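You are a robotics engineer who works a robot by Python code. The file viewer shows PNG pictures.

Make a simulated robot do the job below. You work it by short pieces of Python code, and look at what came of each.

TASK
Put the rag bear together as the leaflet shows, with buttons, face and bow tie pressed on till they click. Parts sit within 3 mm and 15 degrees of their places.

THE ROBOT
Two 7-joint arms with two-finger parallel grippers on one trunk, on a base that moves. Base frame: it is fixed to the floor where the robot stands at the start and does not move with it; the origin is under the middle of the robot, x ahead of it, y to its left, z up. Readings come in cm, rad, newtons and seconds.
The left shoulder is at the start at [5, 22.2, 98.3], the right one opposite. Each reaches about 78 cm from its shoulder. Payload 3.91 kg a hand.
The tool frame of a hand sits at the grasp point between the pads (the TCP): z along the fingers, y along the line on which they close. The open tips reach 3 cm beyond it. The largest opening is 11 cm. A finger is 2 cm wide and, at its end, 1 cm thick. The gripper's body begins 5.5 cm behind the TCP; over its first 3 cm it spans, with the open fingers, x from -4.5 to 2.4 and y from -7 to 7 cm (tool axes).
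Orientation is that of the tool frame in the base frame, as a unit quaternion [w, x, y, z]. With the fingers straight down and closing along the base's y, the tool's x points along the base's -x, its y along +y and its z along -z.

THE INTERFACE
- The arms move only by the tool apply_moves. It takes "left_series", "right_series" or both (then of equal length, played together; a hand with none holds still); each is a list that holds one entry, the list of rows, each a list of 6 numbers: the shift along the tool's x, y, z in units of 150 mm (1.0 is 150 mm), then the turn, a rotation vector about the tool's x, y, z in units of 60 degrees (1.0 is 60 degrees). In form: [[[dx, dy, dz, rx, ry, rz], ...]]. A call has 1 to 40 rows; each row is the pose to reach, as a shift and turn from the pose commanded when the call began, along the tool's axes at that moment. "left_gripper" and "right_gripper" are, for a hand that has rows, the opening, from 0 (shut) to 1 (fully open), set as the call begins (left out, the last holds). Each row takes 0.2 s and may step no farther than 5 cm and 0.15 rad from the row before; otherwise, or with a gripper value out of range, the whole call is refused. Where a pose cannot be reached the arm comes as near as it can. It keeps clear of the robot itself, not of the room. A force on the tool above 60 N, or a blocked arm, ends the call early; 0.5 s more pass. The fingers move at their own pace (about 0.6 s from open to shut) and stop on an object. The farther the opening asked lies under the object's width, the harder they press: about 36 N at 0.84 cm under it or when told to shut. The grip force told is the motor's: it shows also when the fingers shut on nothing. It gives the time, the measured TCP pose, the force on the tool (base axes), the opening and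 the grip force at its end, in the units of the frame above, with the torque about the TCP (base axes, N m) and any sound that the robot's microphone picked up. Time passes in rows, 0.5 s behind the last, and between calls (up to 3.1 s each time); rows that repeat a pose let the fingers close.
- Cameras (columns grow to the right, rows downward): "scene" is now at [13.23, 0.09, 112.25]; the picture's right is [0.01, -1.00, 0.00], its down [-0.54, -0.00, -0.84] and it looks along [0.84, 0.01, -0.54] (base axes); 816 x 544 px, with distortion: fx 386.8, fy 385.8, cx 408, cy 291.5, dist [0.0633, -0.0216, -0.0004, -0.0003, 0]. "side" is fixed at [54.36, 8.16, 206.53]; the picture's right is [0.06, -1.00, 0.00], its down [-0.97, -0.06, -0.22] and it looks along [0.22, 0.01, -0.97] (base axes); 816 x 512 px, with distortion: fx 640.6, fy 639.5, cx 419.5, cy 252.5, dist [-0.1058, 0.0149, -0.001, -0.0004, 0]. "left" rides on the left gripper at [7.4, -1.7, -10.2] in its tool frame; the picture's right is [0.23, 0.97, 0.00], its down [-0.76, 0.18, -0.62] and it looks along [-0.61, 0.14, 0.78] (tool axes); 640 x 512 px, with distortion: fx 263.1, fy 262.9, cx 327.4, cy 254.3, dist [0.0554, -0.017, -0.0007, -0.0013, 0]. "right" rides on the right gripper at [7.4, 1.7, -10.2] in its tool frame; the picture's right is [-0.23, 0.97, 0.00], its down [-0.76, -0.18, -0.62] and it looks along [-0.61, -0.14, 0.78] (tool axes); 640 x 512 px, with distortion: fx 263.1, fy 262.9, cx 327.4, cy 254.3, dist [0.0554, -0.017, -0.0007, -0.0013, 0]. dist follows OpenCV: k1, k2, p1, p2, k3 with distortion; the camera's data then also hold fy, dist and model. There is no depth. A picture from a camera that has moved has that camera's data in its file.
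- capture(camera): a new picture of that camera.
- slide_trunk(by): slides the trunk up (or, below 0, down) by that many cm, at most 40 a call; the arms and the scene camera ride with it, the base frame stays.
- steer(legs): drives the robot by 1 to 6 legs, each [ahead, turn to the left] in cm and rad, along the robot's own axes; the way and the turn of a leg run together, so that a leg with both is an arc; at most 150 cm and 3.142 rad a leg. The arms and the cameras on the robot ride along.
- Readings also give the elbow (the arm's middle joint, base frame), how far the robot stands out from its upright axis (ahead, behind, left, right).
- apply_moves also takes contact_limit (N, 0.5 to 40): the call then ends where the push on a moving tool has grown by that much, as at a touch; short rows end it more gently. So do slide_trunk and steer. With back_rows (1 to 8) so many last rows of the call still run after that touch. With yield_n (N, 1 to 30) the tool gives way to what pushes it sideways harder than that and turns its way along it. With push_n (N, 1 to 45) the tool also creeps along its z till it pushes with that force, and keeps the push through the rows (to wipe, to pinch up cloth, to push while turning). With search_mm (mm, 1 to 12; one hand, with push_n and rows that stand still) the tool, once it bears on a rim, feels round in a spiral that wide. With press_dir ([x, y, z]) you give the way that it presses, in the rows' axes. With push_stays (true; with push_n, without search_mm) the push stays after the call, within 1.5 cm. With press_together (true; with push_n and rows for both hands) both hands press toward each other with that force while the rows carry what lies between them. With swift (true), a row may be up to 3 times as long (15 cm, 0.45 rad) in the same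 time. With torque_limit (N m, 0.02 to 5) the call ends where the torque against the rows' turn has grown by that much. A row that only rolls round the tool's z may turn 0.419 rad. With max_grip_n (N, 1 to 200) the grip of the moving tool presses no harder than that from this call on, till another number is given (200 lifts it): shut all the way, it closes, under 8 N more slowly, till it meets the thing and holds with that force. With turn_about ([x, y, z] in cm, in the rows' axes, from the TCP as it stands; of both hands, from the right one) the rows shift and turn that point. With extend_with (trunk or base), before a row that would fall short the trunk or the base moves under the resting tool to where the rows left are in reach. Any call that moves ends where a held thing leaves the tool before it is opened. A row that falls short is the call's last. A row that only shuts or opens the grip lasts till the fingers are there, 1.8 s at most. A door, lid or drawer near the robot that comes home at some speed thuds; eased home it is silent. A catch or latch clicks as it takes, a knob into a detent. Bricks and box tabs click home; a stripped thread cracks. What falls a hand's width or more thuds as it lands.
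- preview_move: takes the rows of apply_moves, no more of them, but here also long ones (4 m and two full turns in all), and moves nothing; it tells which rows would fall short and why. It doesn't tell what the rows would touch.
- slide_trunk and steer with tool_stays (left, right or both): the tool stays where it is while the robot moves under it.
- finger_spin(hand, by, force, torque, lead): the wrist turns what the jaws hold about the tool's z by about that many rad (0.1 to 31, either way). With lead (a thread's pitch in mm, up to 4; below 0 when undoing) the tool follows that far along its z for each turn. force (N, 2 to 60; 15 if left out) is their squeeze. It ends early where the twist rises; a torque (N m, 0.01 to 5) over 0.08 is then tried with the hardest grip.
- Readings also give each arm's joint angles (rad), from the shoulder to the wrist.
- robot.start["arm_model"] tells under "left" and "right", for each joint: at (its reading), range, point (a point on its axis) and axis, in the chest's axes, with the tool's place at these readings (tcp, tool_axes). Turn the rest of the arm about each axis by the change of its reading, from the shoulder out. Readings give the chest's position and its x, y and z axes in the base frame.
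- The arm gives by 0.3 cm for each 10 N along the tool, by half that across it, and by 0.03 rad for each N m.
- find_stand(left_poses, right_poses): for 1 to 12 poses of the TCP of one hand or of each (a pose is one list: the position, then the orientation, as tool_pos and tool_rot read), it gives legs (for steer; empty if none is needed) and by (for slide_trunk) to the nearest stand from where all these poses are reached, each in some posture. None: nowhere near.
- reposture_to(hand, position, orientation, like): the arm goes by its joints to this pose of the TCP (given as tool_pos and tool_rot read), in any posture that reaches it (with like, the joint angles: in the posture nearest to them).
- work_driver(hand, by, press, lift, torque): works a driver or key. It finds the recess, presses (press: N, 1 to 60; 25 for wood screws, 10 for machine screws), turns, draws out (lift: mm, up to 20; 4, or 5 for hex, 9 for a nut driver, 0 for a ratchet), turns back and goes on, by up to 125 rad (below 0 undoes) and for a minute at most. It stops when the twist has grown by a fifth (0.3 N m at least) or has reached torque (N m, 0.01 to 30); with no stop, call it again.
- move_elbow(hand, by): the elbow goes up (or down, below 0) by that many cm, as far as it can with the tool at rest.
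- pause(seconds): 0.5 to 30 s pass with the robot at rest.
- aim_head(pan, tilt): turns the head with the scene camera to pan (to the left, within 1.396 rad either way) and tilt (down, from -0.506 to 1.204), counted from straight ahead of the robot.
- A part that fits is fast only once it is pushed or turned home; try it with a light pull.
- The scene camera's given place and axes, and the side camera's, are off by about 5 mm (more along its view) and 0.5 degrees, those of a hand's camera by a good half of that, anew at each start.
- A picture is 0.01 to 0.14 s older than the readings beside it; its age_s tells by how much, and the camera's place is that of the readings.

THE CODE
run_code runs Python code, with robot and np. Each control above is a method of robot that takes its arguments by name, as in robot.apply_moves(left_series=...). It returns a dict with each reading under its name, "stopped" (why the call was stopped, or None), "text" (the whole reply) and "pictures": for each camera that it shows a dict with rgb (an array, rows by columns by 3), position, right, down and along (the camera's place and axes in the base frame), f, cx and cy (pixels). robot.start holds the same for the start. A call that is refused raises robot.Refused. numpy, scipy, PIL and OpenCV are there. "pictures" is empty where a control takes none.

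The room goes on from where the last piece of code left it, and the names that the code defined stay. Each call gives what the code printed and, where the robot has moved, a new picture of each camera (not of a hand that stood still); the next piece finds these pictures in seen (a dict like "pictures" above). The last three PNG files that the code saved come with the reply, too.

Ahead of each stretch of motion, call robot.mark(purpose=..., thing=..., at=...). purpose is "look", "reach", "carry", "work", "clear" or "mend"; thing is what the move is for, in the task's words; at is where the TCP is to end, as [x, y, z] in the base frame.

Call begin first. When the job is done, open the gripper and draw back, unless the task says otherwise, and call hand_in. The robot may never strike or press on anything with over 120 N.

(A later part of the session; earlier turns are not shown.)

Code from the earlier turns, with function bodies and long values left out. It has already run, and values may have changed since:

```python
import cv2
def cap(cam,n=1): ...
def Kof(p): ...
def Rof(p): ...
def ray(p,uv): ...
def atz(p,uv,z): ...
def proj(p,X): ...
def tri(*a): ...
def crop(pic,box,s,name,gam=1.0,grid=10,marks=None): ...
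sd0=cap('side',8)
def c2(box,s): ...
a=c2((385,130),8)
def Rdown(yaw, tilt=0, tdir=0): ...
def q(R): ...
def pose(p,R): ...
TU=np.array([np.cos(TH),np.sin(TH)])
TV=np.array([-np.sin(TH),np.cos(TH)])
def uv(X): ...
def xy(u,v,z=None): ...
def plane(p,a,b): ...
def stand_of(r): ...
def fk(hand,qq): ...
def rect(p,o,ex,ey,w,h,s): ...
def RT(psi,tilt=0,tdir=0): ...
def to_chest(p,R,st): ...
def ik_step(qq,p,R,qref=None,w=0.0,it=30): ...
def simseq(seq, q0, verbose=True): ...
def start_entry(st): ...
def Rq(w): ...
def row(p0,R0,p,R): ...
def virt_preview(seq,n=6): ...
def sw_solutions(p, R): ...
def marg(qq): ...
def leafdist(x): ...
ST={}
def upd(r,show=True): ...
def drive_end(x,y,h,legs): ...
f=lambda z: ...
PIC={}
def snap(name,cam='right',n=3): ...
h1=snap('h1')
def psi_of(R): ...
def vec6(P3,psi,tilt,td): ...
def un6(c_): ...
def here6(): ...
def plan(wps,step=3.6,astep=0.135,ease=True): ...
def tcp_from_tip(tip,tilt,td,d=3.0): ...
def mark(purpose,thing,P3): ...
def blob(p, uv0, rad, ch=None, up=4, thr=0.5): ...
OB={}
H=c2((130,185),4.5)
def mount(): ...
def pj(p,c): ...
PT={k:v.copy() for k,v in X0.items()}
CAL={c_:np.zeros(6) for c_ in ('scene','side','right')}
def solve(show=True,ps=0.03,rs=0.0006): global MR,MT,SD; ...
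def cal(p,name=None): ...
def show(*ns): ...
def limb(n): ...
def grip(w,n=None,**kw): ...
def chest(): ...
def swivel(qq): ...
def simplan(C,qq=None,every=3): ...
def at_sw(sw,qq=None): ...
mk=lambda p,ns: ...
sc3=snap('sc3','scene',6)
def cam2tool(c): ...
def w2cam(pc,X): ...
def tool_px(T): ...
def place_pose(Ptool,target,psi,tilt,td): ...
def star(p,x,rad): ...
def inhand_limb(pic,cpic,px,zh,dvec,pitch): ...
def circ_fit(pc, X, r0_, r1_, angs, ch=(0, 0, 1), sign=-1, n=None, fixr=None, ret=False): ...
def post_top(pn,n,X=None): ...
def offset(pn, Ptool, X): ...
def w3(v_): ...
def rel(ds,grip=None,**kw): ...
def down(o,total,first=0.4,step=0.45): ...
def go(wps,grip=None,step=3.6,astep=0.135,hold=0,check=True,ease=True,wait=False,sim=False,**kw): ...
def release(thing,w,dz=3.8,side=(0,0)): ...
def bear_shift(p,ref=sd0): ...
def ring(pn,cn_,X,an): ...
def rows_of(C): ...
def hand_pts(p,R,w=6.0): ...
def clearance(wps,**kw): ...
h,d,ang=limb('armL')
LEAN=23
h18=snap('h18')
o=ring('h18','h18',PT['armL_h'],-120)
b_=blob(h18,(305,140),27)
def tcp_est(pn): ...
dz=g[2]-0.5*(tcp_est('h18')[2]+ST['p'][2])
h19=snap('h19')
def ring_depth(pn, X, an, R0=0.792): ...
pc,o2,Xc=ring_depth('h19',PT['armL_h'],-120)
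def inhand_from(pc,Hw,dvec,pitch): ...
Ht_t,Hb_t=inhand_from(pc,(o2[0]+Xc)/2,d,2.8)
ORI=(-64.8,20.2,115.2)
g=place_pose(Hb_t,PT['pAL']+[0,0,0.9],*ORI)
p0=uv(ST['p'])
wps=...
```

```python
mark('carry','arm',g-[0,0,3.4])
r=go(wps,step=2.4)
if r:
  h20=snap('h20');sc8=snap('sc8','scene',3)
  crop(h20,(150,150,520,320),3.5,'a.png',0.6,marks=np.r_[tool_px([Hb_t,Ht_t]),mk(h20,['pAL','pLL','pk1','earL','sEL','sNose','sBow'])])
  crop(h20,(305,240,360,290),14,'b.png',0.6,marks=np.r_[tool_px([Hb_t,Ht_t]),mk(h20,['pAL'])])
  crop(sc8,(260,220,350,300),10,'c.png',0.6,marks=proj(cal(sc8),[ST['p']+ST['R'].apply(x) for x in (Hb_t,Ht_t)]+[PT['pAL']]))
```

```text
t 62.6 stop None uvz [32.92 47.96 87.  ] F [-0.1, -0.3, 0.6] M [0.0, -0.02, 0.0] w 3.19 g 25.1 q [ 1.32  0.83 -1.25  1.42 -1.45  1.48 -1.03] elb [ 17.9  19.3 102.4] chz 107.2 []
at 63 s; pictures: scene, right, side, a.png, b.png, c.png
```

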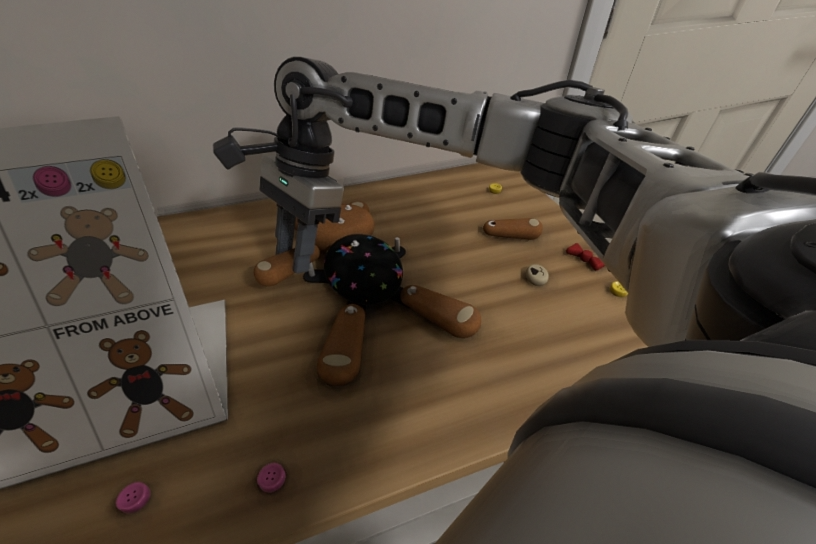

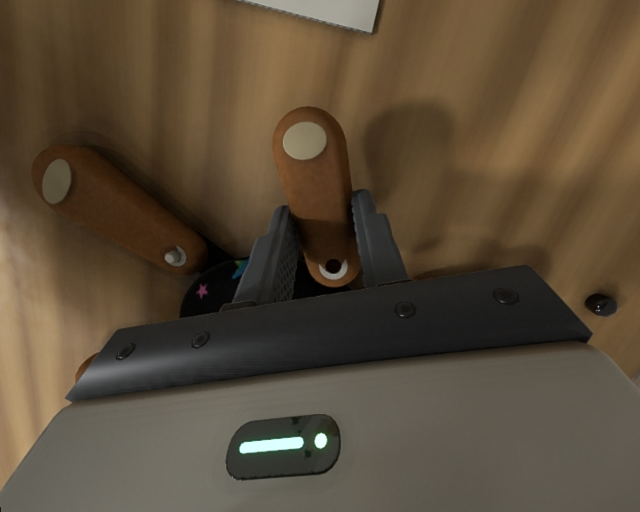

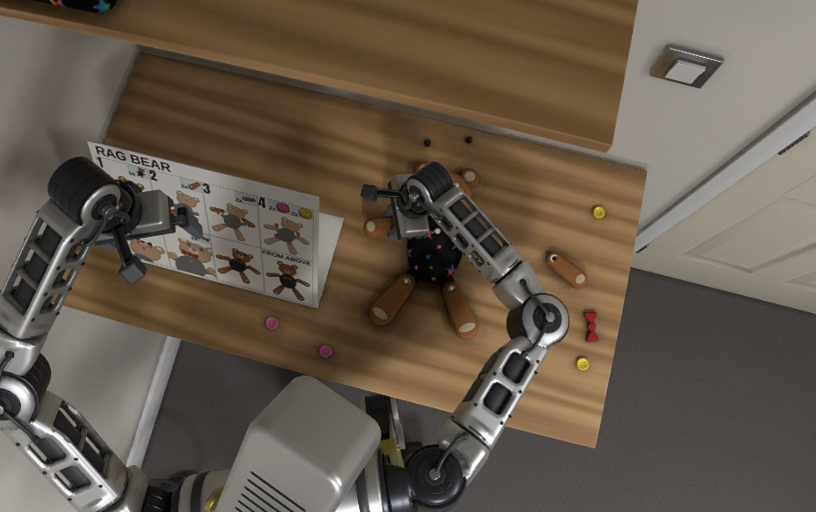

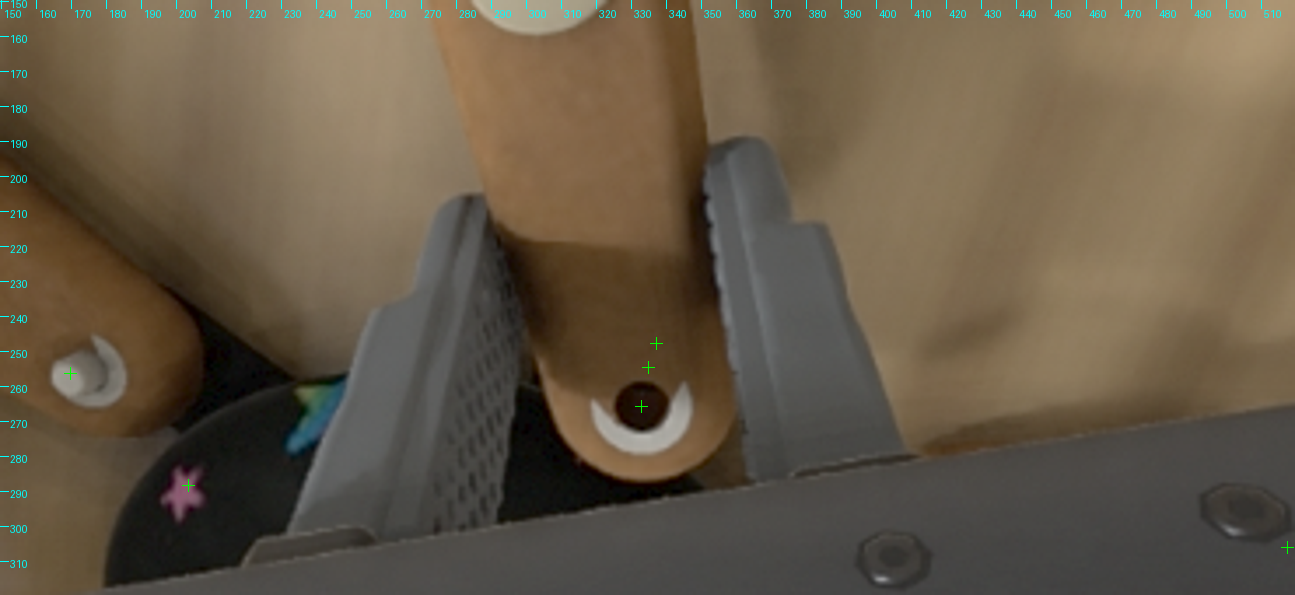

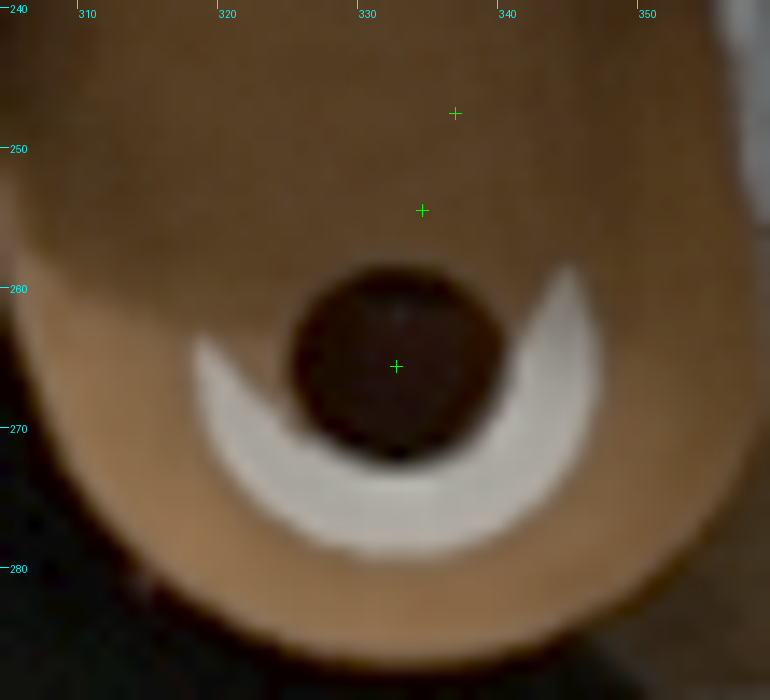

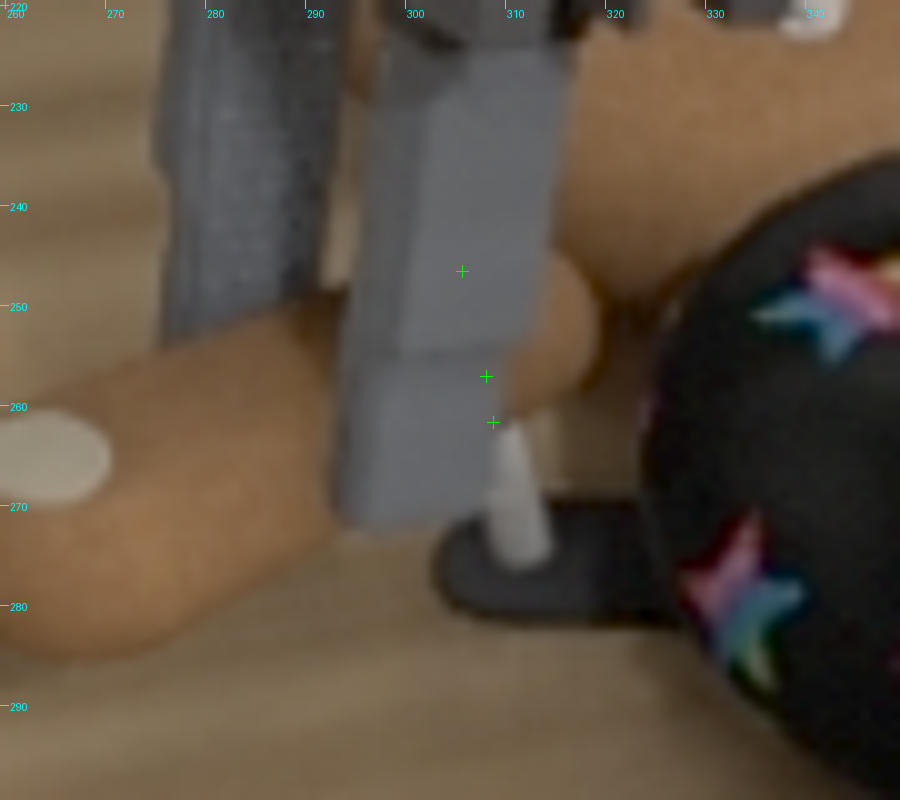

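```python
sd3=snap('sd3','side',3);bear_shift(sd3)
OB[('h20','pk1')]=(star(h20,(201.5,290),10),.5);OB[('h20','lf')]=((372.5,33),1.0)
OB[('h20','eyeL')]=(blob(h20,(597,303),21,(1,1,0))[0],1.0)
solve(ps=0.1,rs=0.002,show=False)
o=post_top('h20','pLL');print(o);OB[('h20','pLL')]=(o[0],.5)
for pn,n in (('sc3','pAL'),('sc3','pLL'),('sc3','pLR'),('sc3','pAR'),('h1','pAL')):
    o=post_top(pn,n);print(pn,n,np.round(o[0],1),o[1],proj(cal(PIC[pn],pn),PT[n]))
crop(sc3,(295,250,330,290),20,'a.png',0.6,marks=proj(cal(sc3,'sc3'),[PT['pAL'],PT['pAL']-[0,0,2.55]]))
solve(ps=0.1,rs=0.002);show('pLL','pLR','pAL','pAR')
off=offset('h20',Hb_t,PT['pAL']);print(off,'by reading',uv(PT['pAL'])-uv(ST['p']+ST['R'].apply(Hb_t)))
print([np.linalg.norm(PT[a_]-PT[b_]).round(2) for a_,b_ in (('pLL','pAL'),('pLR','pAR'),('pLL','pAR'),('pLR','pAL'),('pAL','pAR'),('pLL','pLR'),('pAL','sBow'),('pAR','sBow'))])
```

```text
sBow(-0.03,0.01) g1(-0.01,-0.01) pk1(-0.00,-0.01) bl1(0.00,-0.01) earR(-0.00,0.01) y1(-0.02,0.00) eyeR(-0.07,0.00)
((np.float64(169.20297254320374), np.float64(258.1912921425755)), 0.01)
sc3 pAL [308.3 260.2] 0.015 [[308.35  259.693]]
sc3 pLL [349.5 305.2] 0.008 [[349.502 305.278]]
sc3 pLR [412.6 285.4] 0.02 [[412.604 285.173]]
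sc3 pAR [396.8 236.2] 0.028 [[396.762 236.144]]
h1 pAL [236.  217.9] 0.009 [[236.202 218.255]]
{'scene': array([-0.16,  0.43, -0.77,  0.28,  0.1 ,  0.27]), 'side': array([ 0.18, -0.06,  0.37,  0.17,  0.11, -0.03]), 'right': array([ 0.14,  0.07, -0.12,  0.06,  0.05, -0.23])} fing [0.98 3.01 0.05] 1.3
big: [('h13', 'tFR', [-1.2, 1.0]), ('h20', 'eyeL', [0.1, 1.0]), ('sc0', 'earR', [-1.2, 0.2])]
pLL [22.73 43.03 82.79] [0.05 0.05 0.13]
pLR [23.53 34.08 82.79] [0.05 0.05 0.13]
pAL [33.7  46.52 82.79] [0.09 0.08 0.14]
pAR [34.85 32.59 82.79] [0.1  0.08 0.14]
[ 0.1    0.131 -0.853] by reading [ 0.041  0.056 -0.875]
[np.float64(11.51), np.float64(11.42), np.float64(16.0), np.float64(16.07), np.float64(13.97), np.float64(8.99), np.float64(7.18), np.float64(7.17)]
at 63 s; pictures: a.png
```

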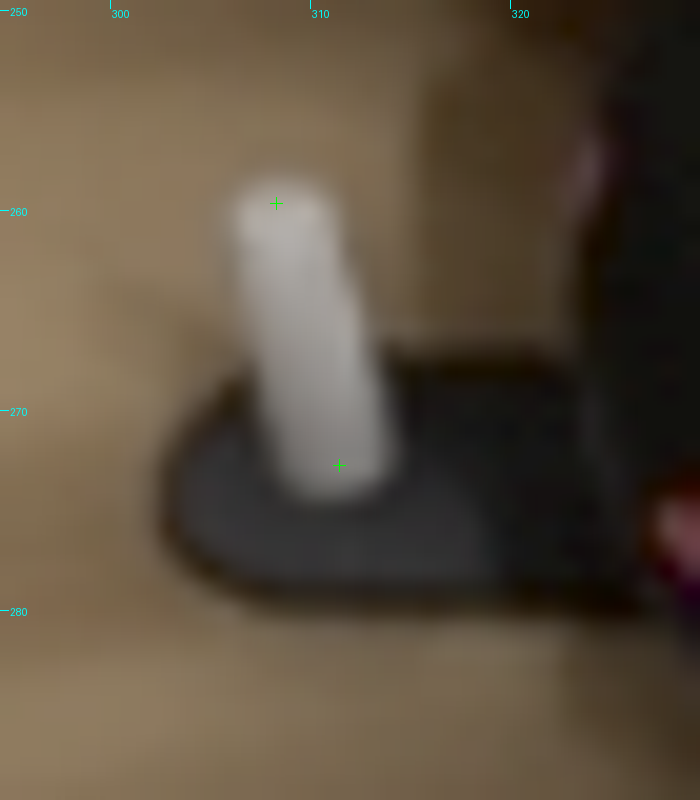

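```python
mark('carry','arm',uv(ST['p'])+[0,0,-3.35])
r=rel(down((0.05,0.10),3.35),contact_limit=4)
h21=snap('h21')
crop(h21,(250,180,420,310),6,'a.png',0.6,marks=tool_px([Hb_t,Ht_t]))
```

```text
t 64.5 stop None uvz [32.82 48.09 83.73] F [-1.0, 0.3, 0.1] M [-0.05, -0.06, -0.03] w 3.19 g 24.7 q [ 1.26  0.82 -1.27  1.4  -1.48  1.42 -1.06] elb [ 17.8  19.5 100.9] chz 107.2 []
at 65 s; pictures: scene, right, side, a.png
```

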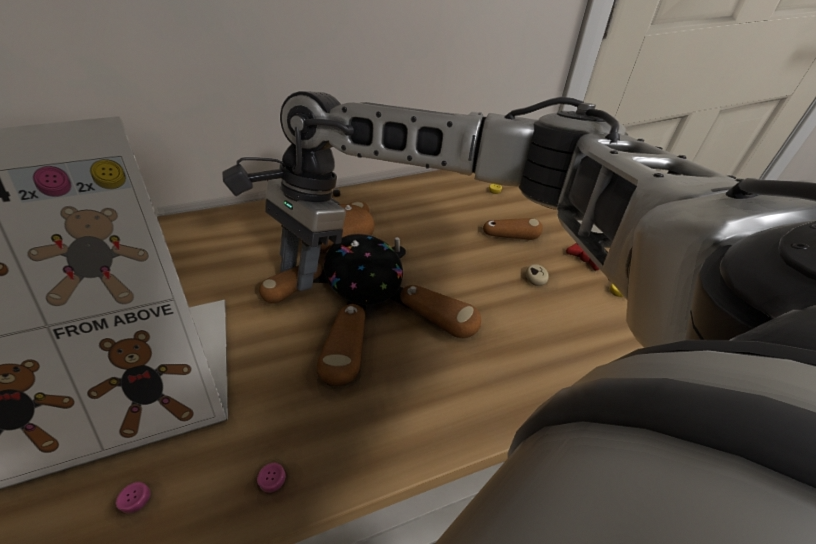

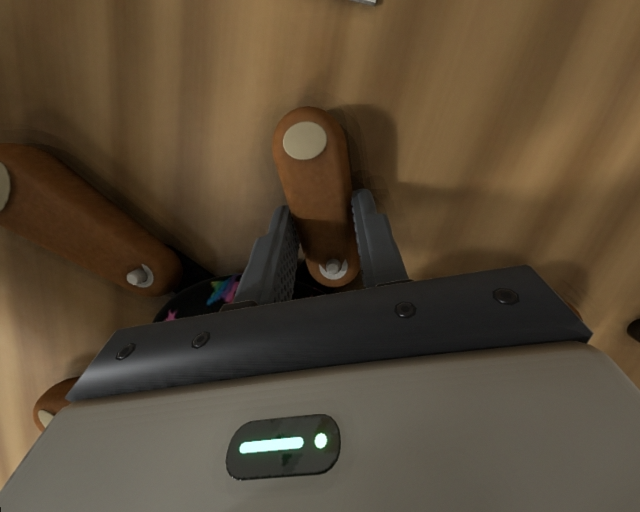

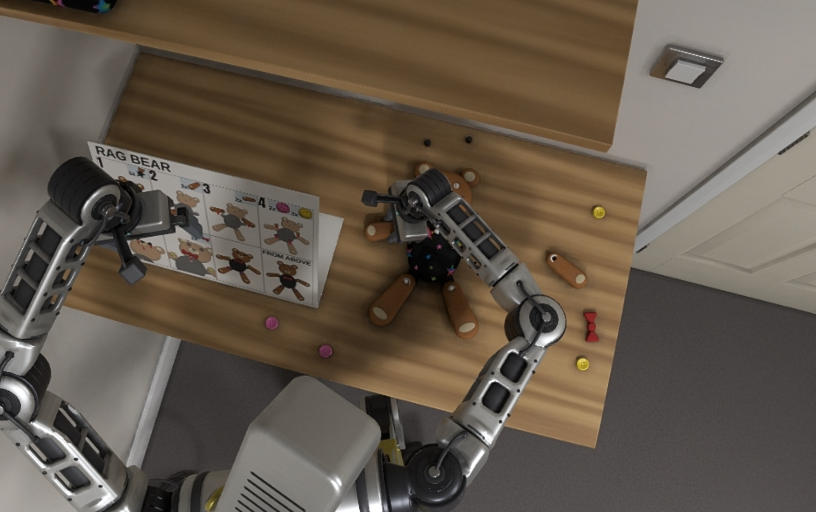

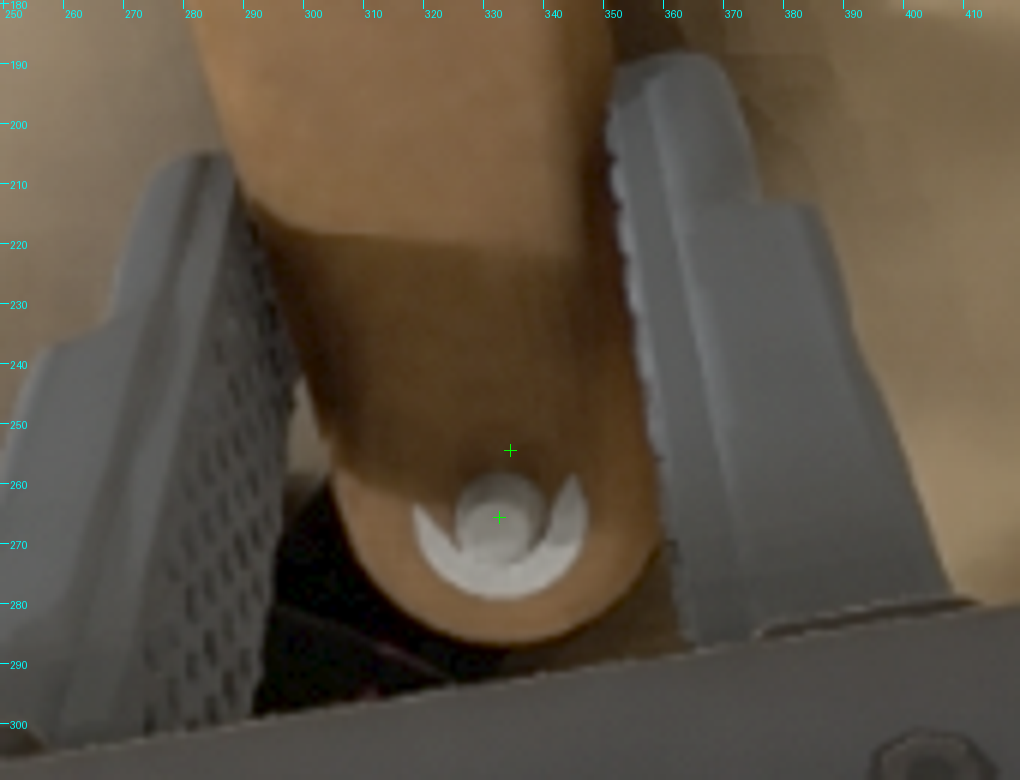

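```python
release('arm',4.8,dz=4.6)
h22=snap('h22',n=2)
h,d,ang=limb('armR');print(h,ang)
tip=np.r_[h[:2]+3.2*d,80.4];g=tcp_from_tip(tip,10,ang+180)
wps=[((33,36,89.6),-85,10,100),((g[0]+0.6,g[1]+2,87.0),ang+2,10,ang+180),(g,ang,10,ang+180)]
mark('reach','arm',g)
r=go(wps,grip=5.6,step=3.2)
if r:
  h23=snap('h23',n=2)
  crop(h22,(130,130,520,320),3,'a.png',0.6,grid=20,marks=mk(h22,['pAL','pLL','pk1']))
  crop(h23,(230,100,420,320),4,'b.png',0.7,marks=mk(h23,['armR_h','armR_p']))
```

```text
t 66.0 stop None uvz [32.78 48.02 88.22] F [-0.4, 0.2, -0.1] M [0.0, 0.03, -0.02] w 4.83 g 0.1 q [ 1.33  0.82 -1.24  1.43 -1.45  1.51 -1.02] elb [ 18.2  19.6 102.6] chz 107.19 []
[34.675 15.617 81.861] -117.44520000036744
t 69.1 stop None uvz [33.27 12.42 83.6 ] F [-0.3, 0.5, 0.1] M [0.01, -0.01, 0.0] w 5.61 g 0.0 q [ 1.12  1.58 -1.29  1.47 -1.42  1.27 -0.83] elb [  3.7   3.2 107. ] chz 107.2 []
at 69 s; pictures: scene, right, side, a.png, b.png
```

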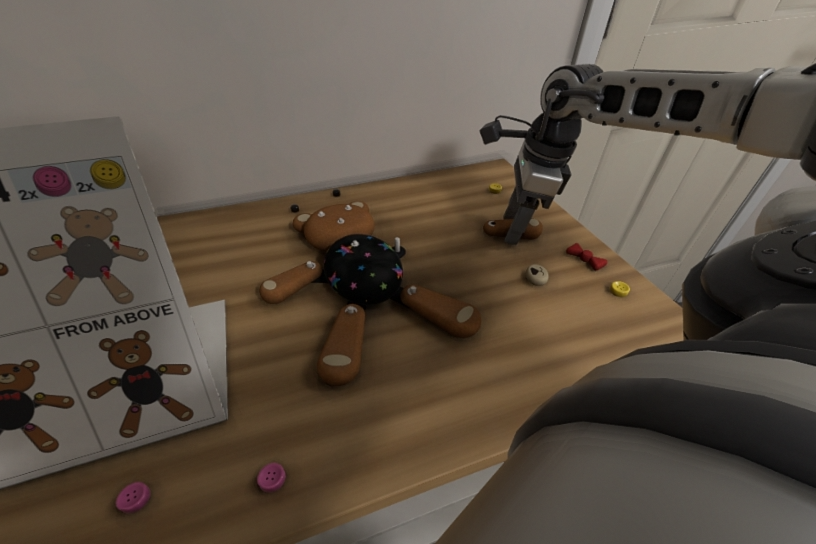

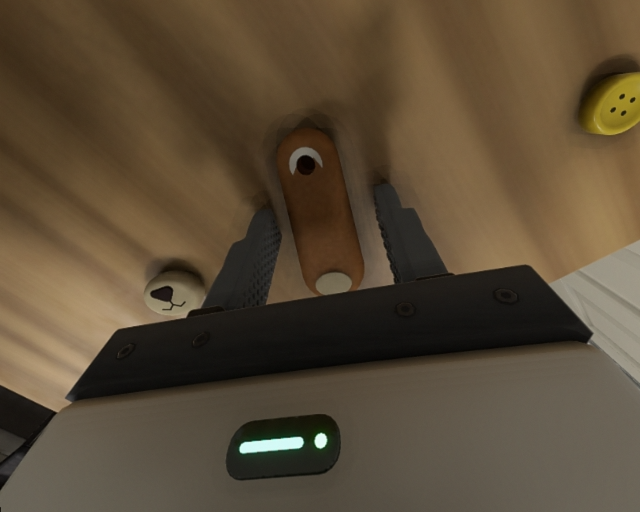

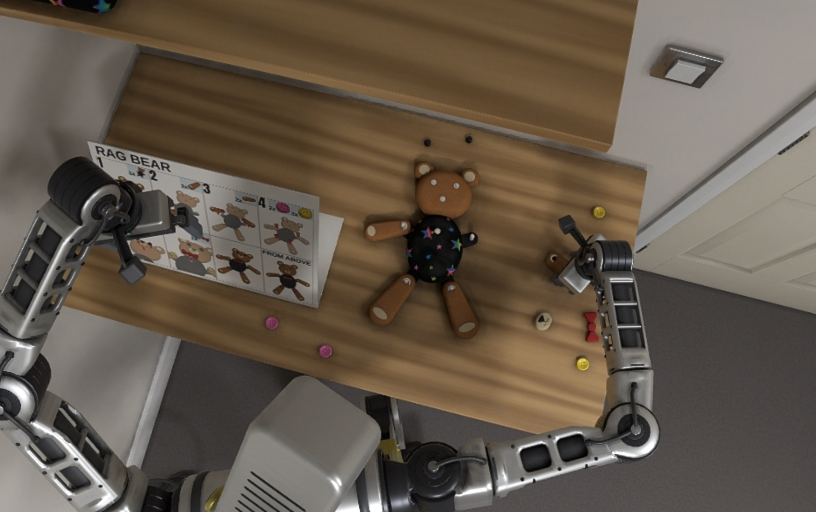

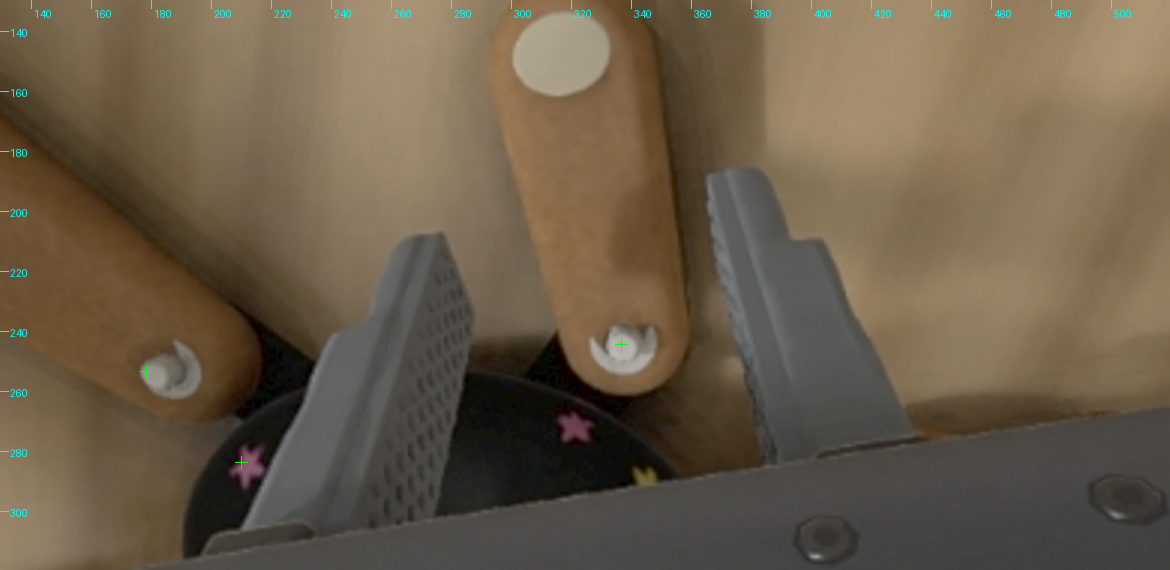

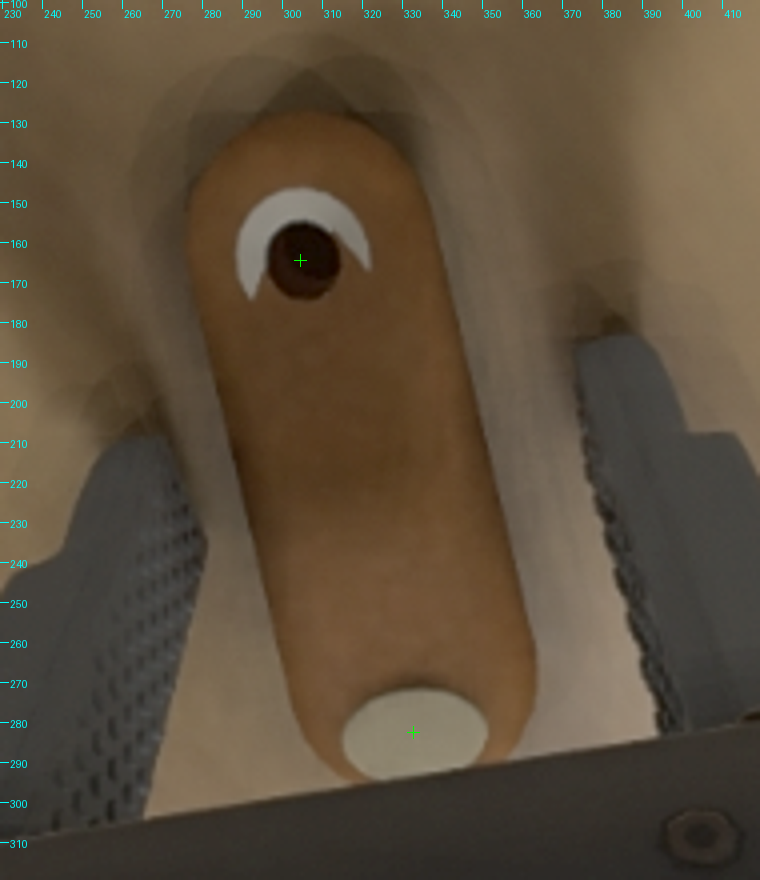

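```python
r=grip(2.5,28)
h24=snap('h24');sd4=snap('sd4','side',3);bear_shift(sd4)
o=ring('h23','h23',PT['armR_h'],62);print(o);OB[('h23','armR_h')]=(o[0],.3)
OB[('h22','pk1')]=(star(h22,(212,285),9),.7)
solve(ps=0.1,rs=0.002,show=False)
for n in ('pAL','pLL'):
    o=post_top('h22',n);print(n,o,proj(cal(h22,'h22'),PT[n]));OB[('h22',n)]=(o[0],.5)
solve(ps=0.1,rs=0.002)
o=ring('h24','h23',PT['armR_h'],62);print(o)
Ht_t,Hb_t=inhand_limb('h24','h23',o[0],PT['armR_h'][2],d,2.8);print(Ht_t,Hb_t,psi_of(ST['R']))
ORI=(-104.8,12.8,75.2)
g=place_pose(Hb_t,PT['pAR']+[0,0,0.9],*ORI);print(g,RT(*ORI).apply(Ht_t-Hb_t));p0=uv(ST['p'])
wps=[((p0[0],p0[1]+1.5,86.2),-116,10.5,64),((g[0],g[1]-4,g[2]+0.6),-106,12.8,74),(g,)+ORI]
if r['right_finger_force']>10 and 2.9<r['right_grip_width']<3.5:
  mark('carry','arm',g-[0,0,3.4])
  r=go(wps,step=2.4)
  h25=snap('h25')
  crop(h25,(130,0,520,220),3.4,'a.png',0.6,marks=np.r_[tool_px([Hb_t,Ht_t]),mk(h25,['pAR','pLR','pk2','sBow','sNose','sER','earR','bl1'])])
  crop(h25,(275,135,335,195),12,'b.png',0.6,marks=np.r_[tool_px([Hb_t,Ht_t]),mk(h25,['pAR'])])
```

```text
t 70.3 stop None uvz [33.26 12.43 83.58] F [-0.9, -0.8, 0.0] M [0.0, 0.01, 0.0] w 3.23 g 25.3 q [ 1.12  1.58 -1.29  1.47 -1.42  1.27 -0.83] elb [  3.7   3.2 107. ] chz 107.2 []
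sEL(-0.00,0.00) sER(0.00,0.00) sNose(-0.01,-0.01) sBow(-0.00,0.00) g1(0.00,-0.01) pk1(-0.00,-0.01) bl1(-0.00,-0.01) earL(-0.01,0.01) earR(0.00,0.00) pAR(-0.02,-0.00) y1(0.02,0.00) eyeR(-0.00,0.00)
((np.float64(305.4125161503772), np.float64(164.87829328656866)), np.float64(0.8), 0.002)
pAL ((np.float64(339.89515559263054), np.float64(248.91791578890255)), 0.029) [[340.681 246.971]]
pLL ((np.float64(183.16671881213836), np.float64(257.12937101070816)), 0.038) [[182.825 255.978]]
{'scene': array([-0.16,  0.45, -0.76,  0.29,  0.1 ,  0.27]), 'side': array([ 0.18, -0.09,  0.37,  0.16,  0.12, -0.03]), 'right': array([ 0.13,  0.04, -0.11,  0.06,  0.05, -0.22])} fing [0.98 3.04 0.06] 1.3
big: [('h13', 'tFR', [-1.2, 1.1]), ('h20', 'lf', [-1.0, -0.0]), ('h20', 'eyeL', [0.1, 1.1]), ('sc0', 'earR', [-1.2, 0.2])]
((np.float64(307.6805935750015), np.float64(163.71509825708182)), np.float64(0.789), 0.002)
[ 3.135 -0.041  2.379] [ 2.709 -0.054  4.23 ] (np.float64(-117.45768174073282), np.float64(10.067022885334858), np.float64(60.87390444758777))
[34.012 29.11  87.185] [ 0.014 -0.     1.9  ]
t 72.5 stop None uvz [33.96 29.24 87.03] F [0.2, 0.0, -0.3] M [0.0, 0.0, -0.01] w 3.23 g 24.9 q [ 1.2   1.31 -1.17  1.64 -1.54  1.43 -0.6 ] elb [ 10.    7.3 104.6] chz 107.2 []
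at 73 s; pictures: scene, right, side, a.png, b.png
```

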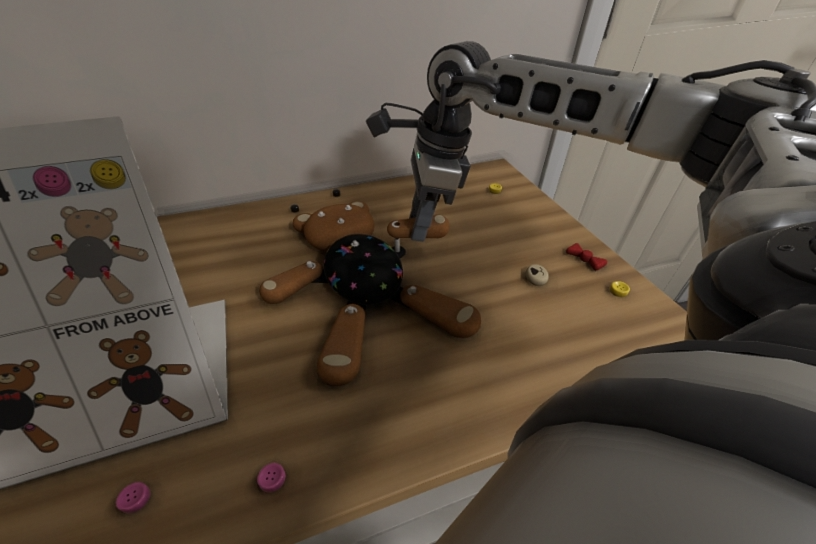

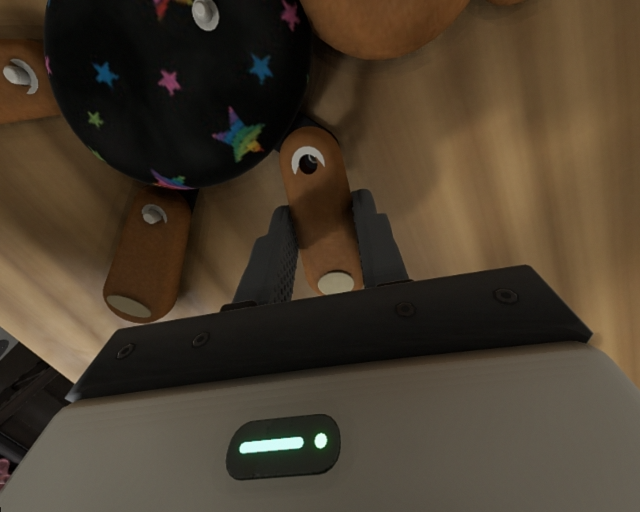

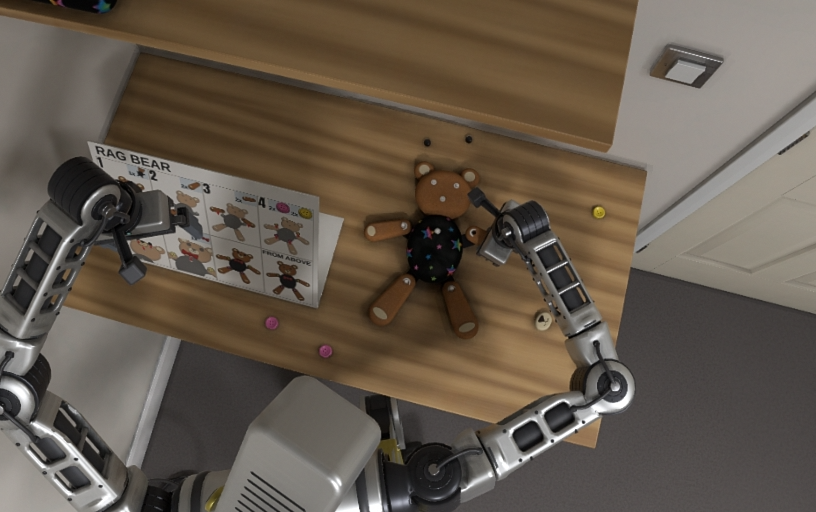

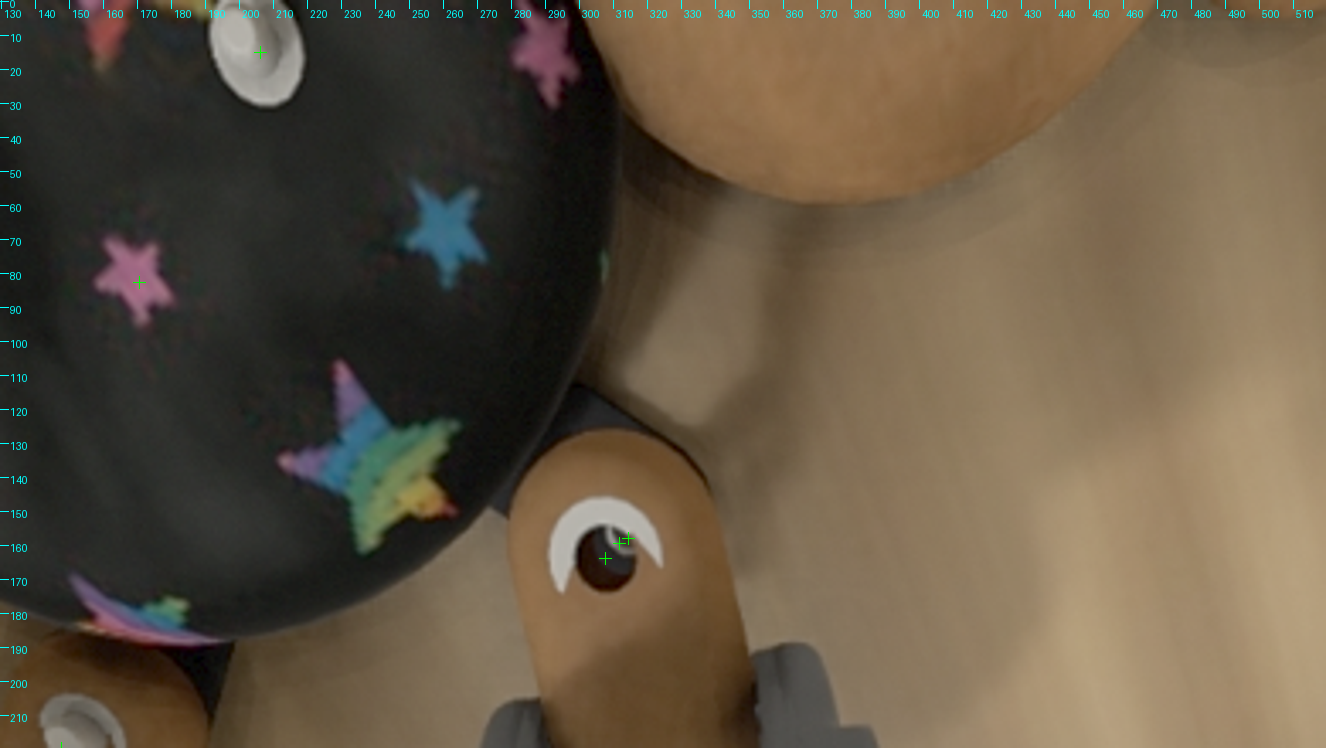

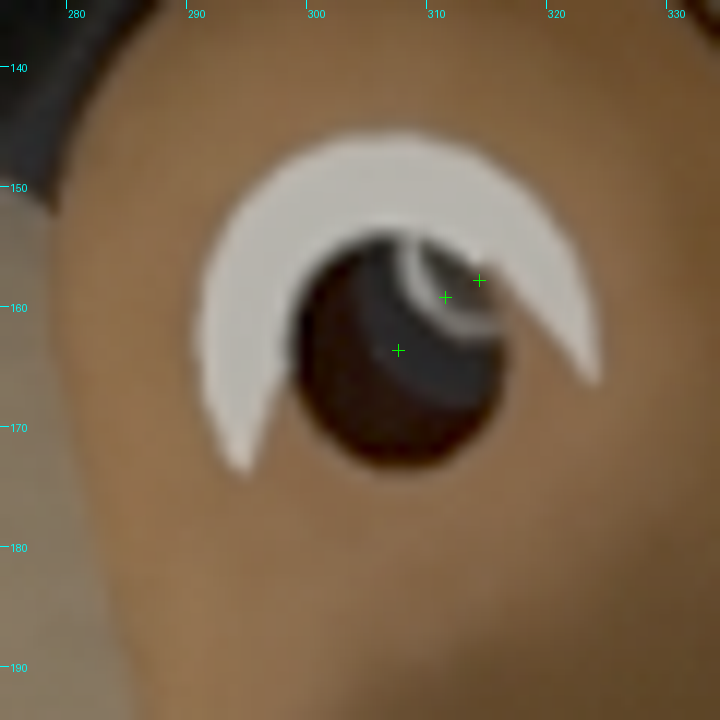

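```python
OB[('h22','pAL')]=((336.8,245.2),.8);OB[('h22','pLL')]=((181.8,255.2),.8)
for n,x,rad in (('pk2',(169,82),17),('bl1',(104,73),17),('g2',(95,118),12),('bl2',(260,67),19)): OB[('h25',n)]=(star(h25,x,rad),.5)
OB[('sd0','bl2')]=(star(sd0,a(528,796),4),.5);OB[('h1','bl2')]=(star(h1,H(561,517),6),.5)
OB[('h25','pAR')]=((314.5,155.3),.5)
solve(ps=0.1,rs=0.002);show('pLL','pLR','pAL','pAR')
Ht_t,Hb_t=inhand_limb('h24','h23',o[0],PT['armR_h'][2],d,2.8)
off=offset('h25',Hb_t,PT['pAR']);print(off)
if np.linalg.norm(off[:2])<0.3:
  mark('carry','arm',uv(ST['p'])+[0,0,off[2]-2.5])
  r=rel(down(off,-off[2]+2.5),contact_limit=4)
  h26=snap('h26')
  crop(h26,(200,60,420,300),4,'a.png',0.6,marks=tool_px([Hb_t,Ht_t]))
```

```text
{'scene': array([-0.15,  0.46, -0.77,  0.29,  0.09,  0.26]), 'side': array([ 0.18, -0.07,  0.38,  0.16,  0.11, -0.05]), 'right': array([ 0.12,  0.05, -0.11,  0.08,  0.06, -0.18])} fing [0.98 3.03 0.06] 1.3
big: [('h1', 'pAL', [-1.0, -0.1]), ('h13', 'tFR', [-1.2, 1.1]), ('h20', 'lf', [-1.3, -0.2]), ('h20', 'eyeL', [0.1, 1.0]), ('h22', 'pk1', [-1.4, -1.1]), ('sc0', 'earR', [-1.2, 0.2])]
pLL [22.75 43.05 82.74] [0.05 0.05 0.13]
pLR [23.55 34.08 82.74] [0.05 0.05 0.13]
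pAL [33.61 46.54 82.73] [0.08 0.06 0.13]
pAR [34.91 32.62 82.74] [0.06 0.06 0.13]
[ 0.138  0.064 -0.741]
t 74.5 stop None uvz [33.85 29.1  83.89] F [0.1, -0.4, -0.4] M [-0.01, 0.02, 0.01] w 3.23 g 24.6 q [ 1.14  1.3  -1.2   1.63 -1.56  1.35 -0.61] elb [ 10.    7.5 103.7] chz 107.2 []
at 75 s; pictures: scene, right, side, a.png
```

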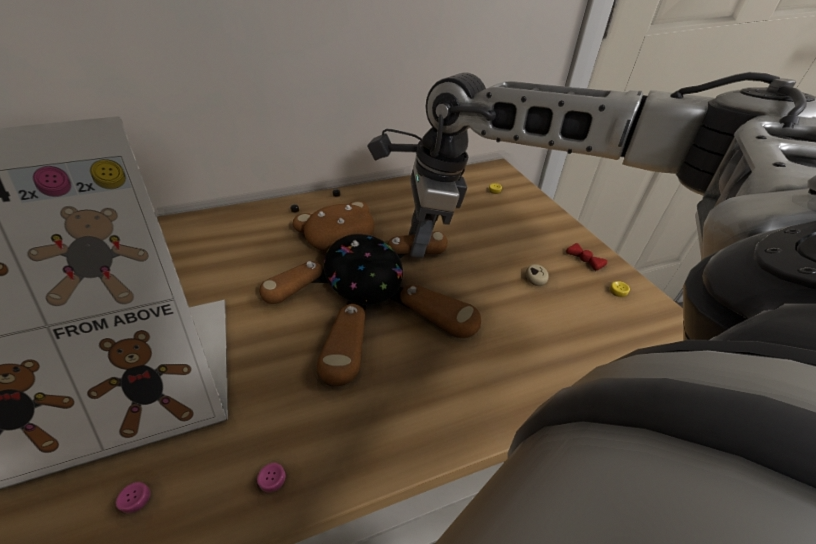

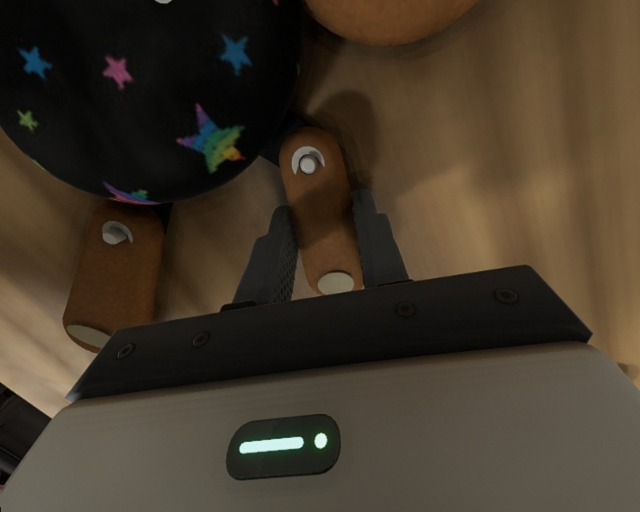

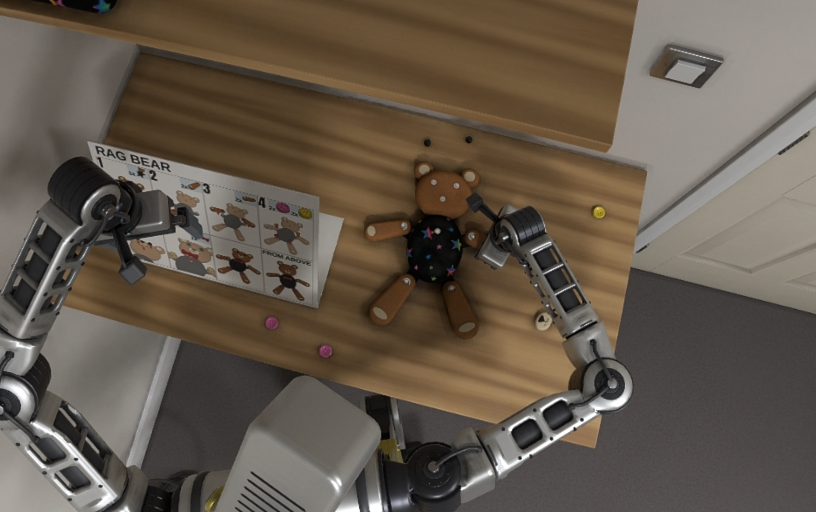

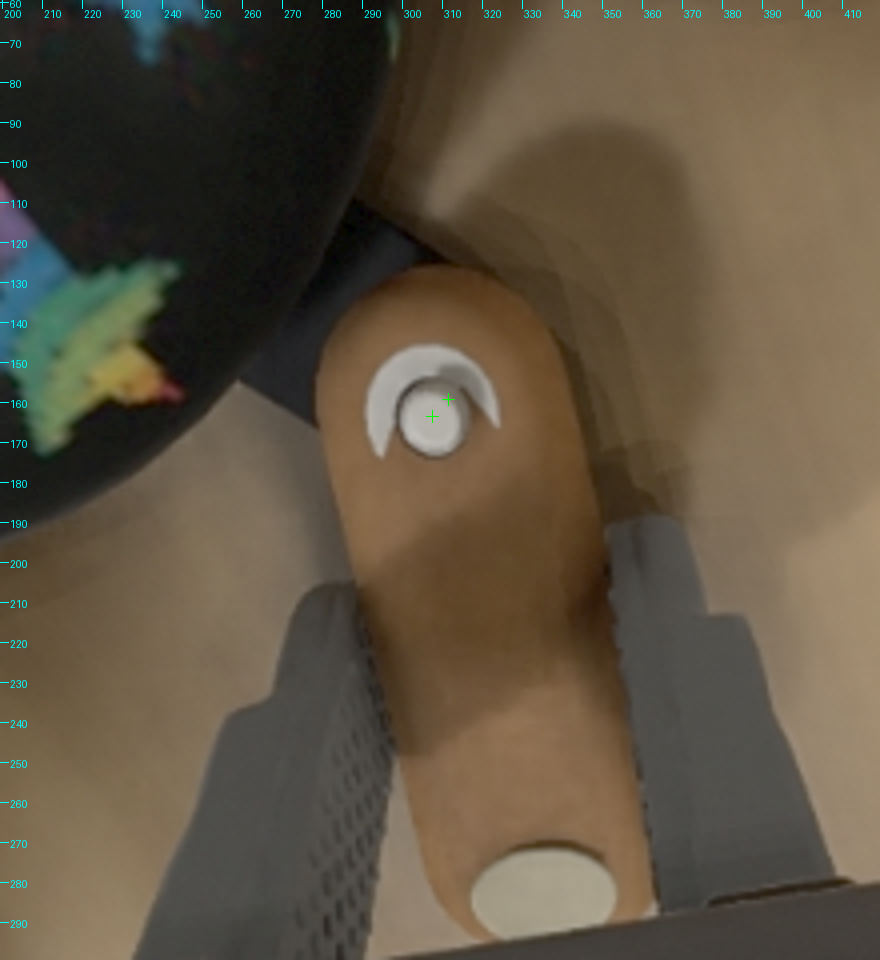

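```python
release('arm',4.6,dz=4.2)
h27=snap('h27',n=2)
OB[('h23','y1')]=((622.5,105),1.5)
b=uv(PT['y1']);print(b)
ORI=(-40,12,-40)
g=tcp_from_tip((b[0],b[1],80.25),12,-40)
wps=[((41,18,87.6),-65,5,-20),((g[0]-0.3,g[1]+0.5,85.6),-42,12,-40),(g+[0,0,0.7],)+ORI]
mark('reach','yellow button',g)
r=go(wps,grip=4.2,step=3.2)
if r:
  h28=snap('h28')
  crop(h27,(130,0,420,240),3.4,'a.png',0.6,grid=20,marks=mk(h27,['pAR','pLR','pk2','bl2']))
  crop(h28,(250,150,400,270),7,'b.png',0.7,marks=mk(h28,['y1']))
```

```text
t 76.0 stop None uvz [34.09 29.19 87.95] F [0.1, -1.7, 0.6] M [-0.01, -0.02, -0.03] w 4.67 g 0.2 q [ 1.21  1.31 -1.15  1.64 -1.53  1.46 -0.59] elb [ 10.2   7.1 104.4] chz 107.2 []
[46.851  8.401 80.816]
t 78.7 stop None uvz [46.32  8.87 83.85] F [0.1, 0.1, -0.5] M [0.01, -0.01, 0.0] w 4.21 g 0.0 q [ 1.3   1.09 -1.24  0.72 -1.86  1.38 -2.4 ] elb [ 14.6  12.4 104. ] chz 107.4 []
at 79 s; pictures: scene, right, side, a.png, b.png
```

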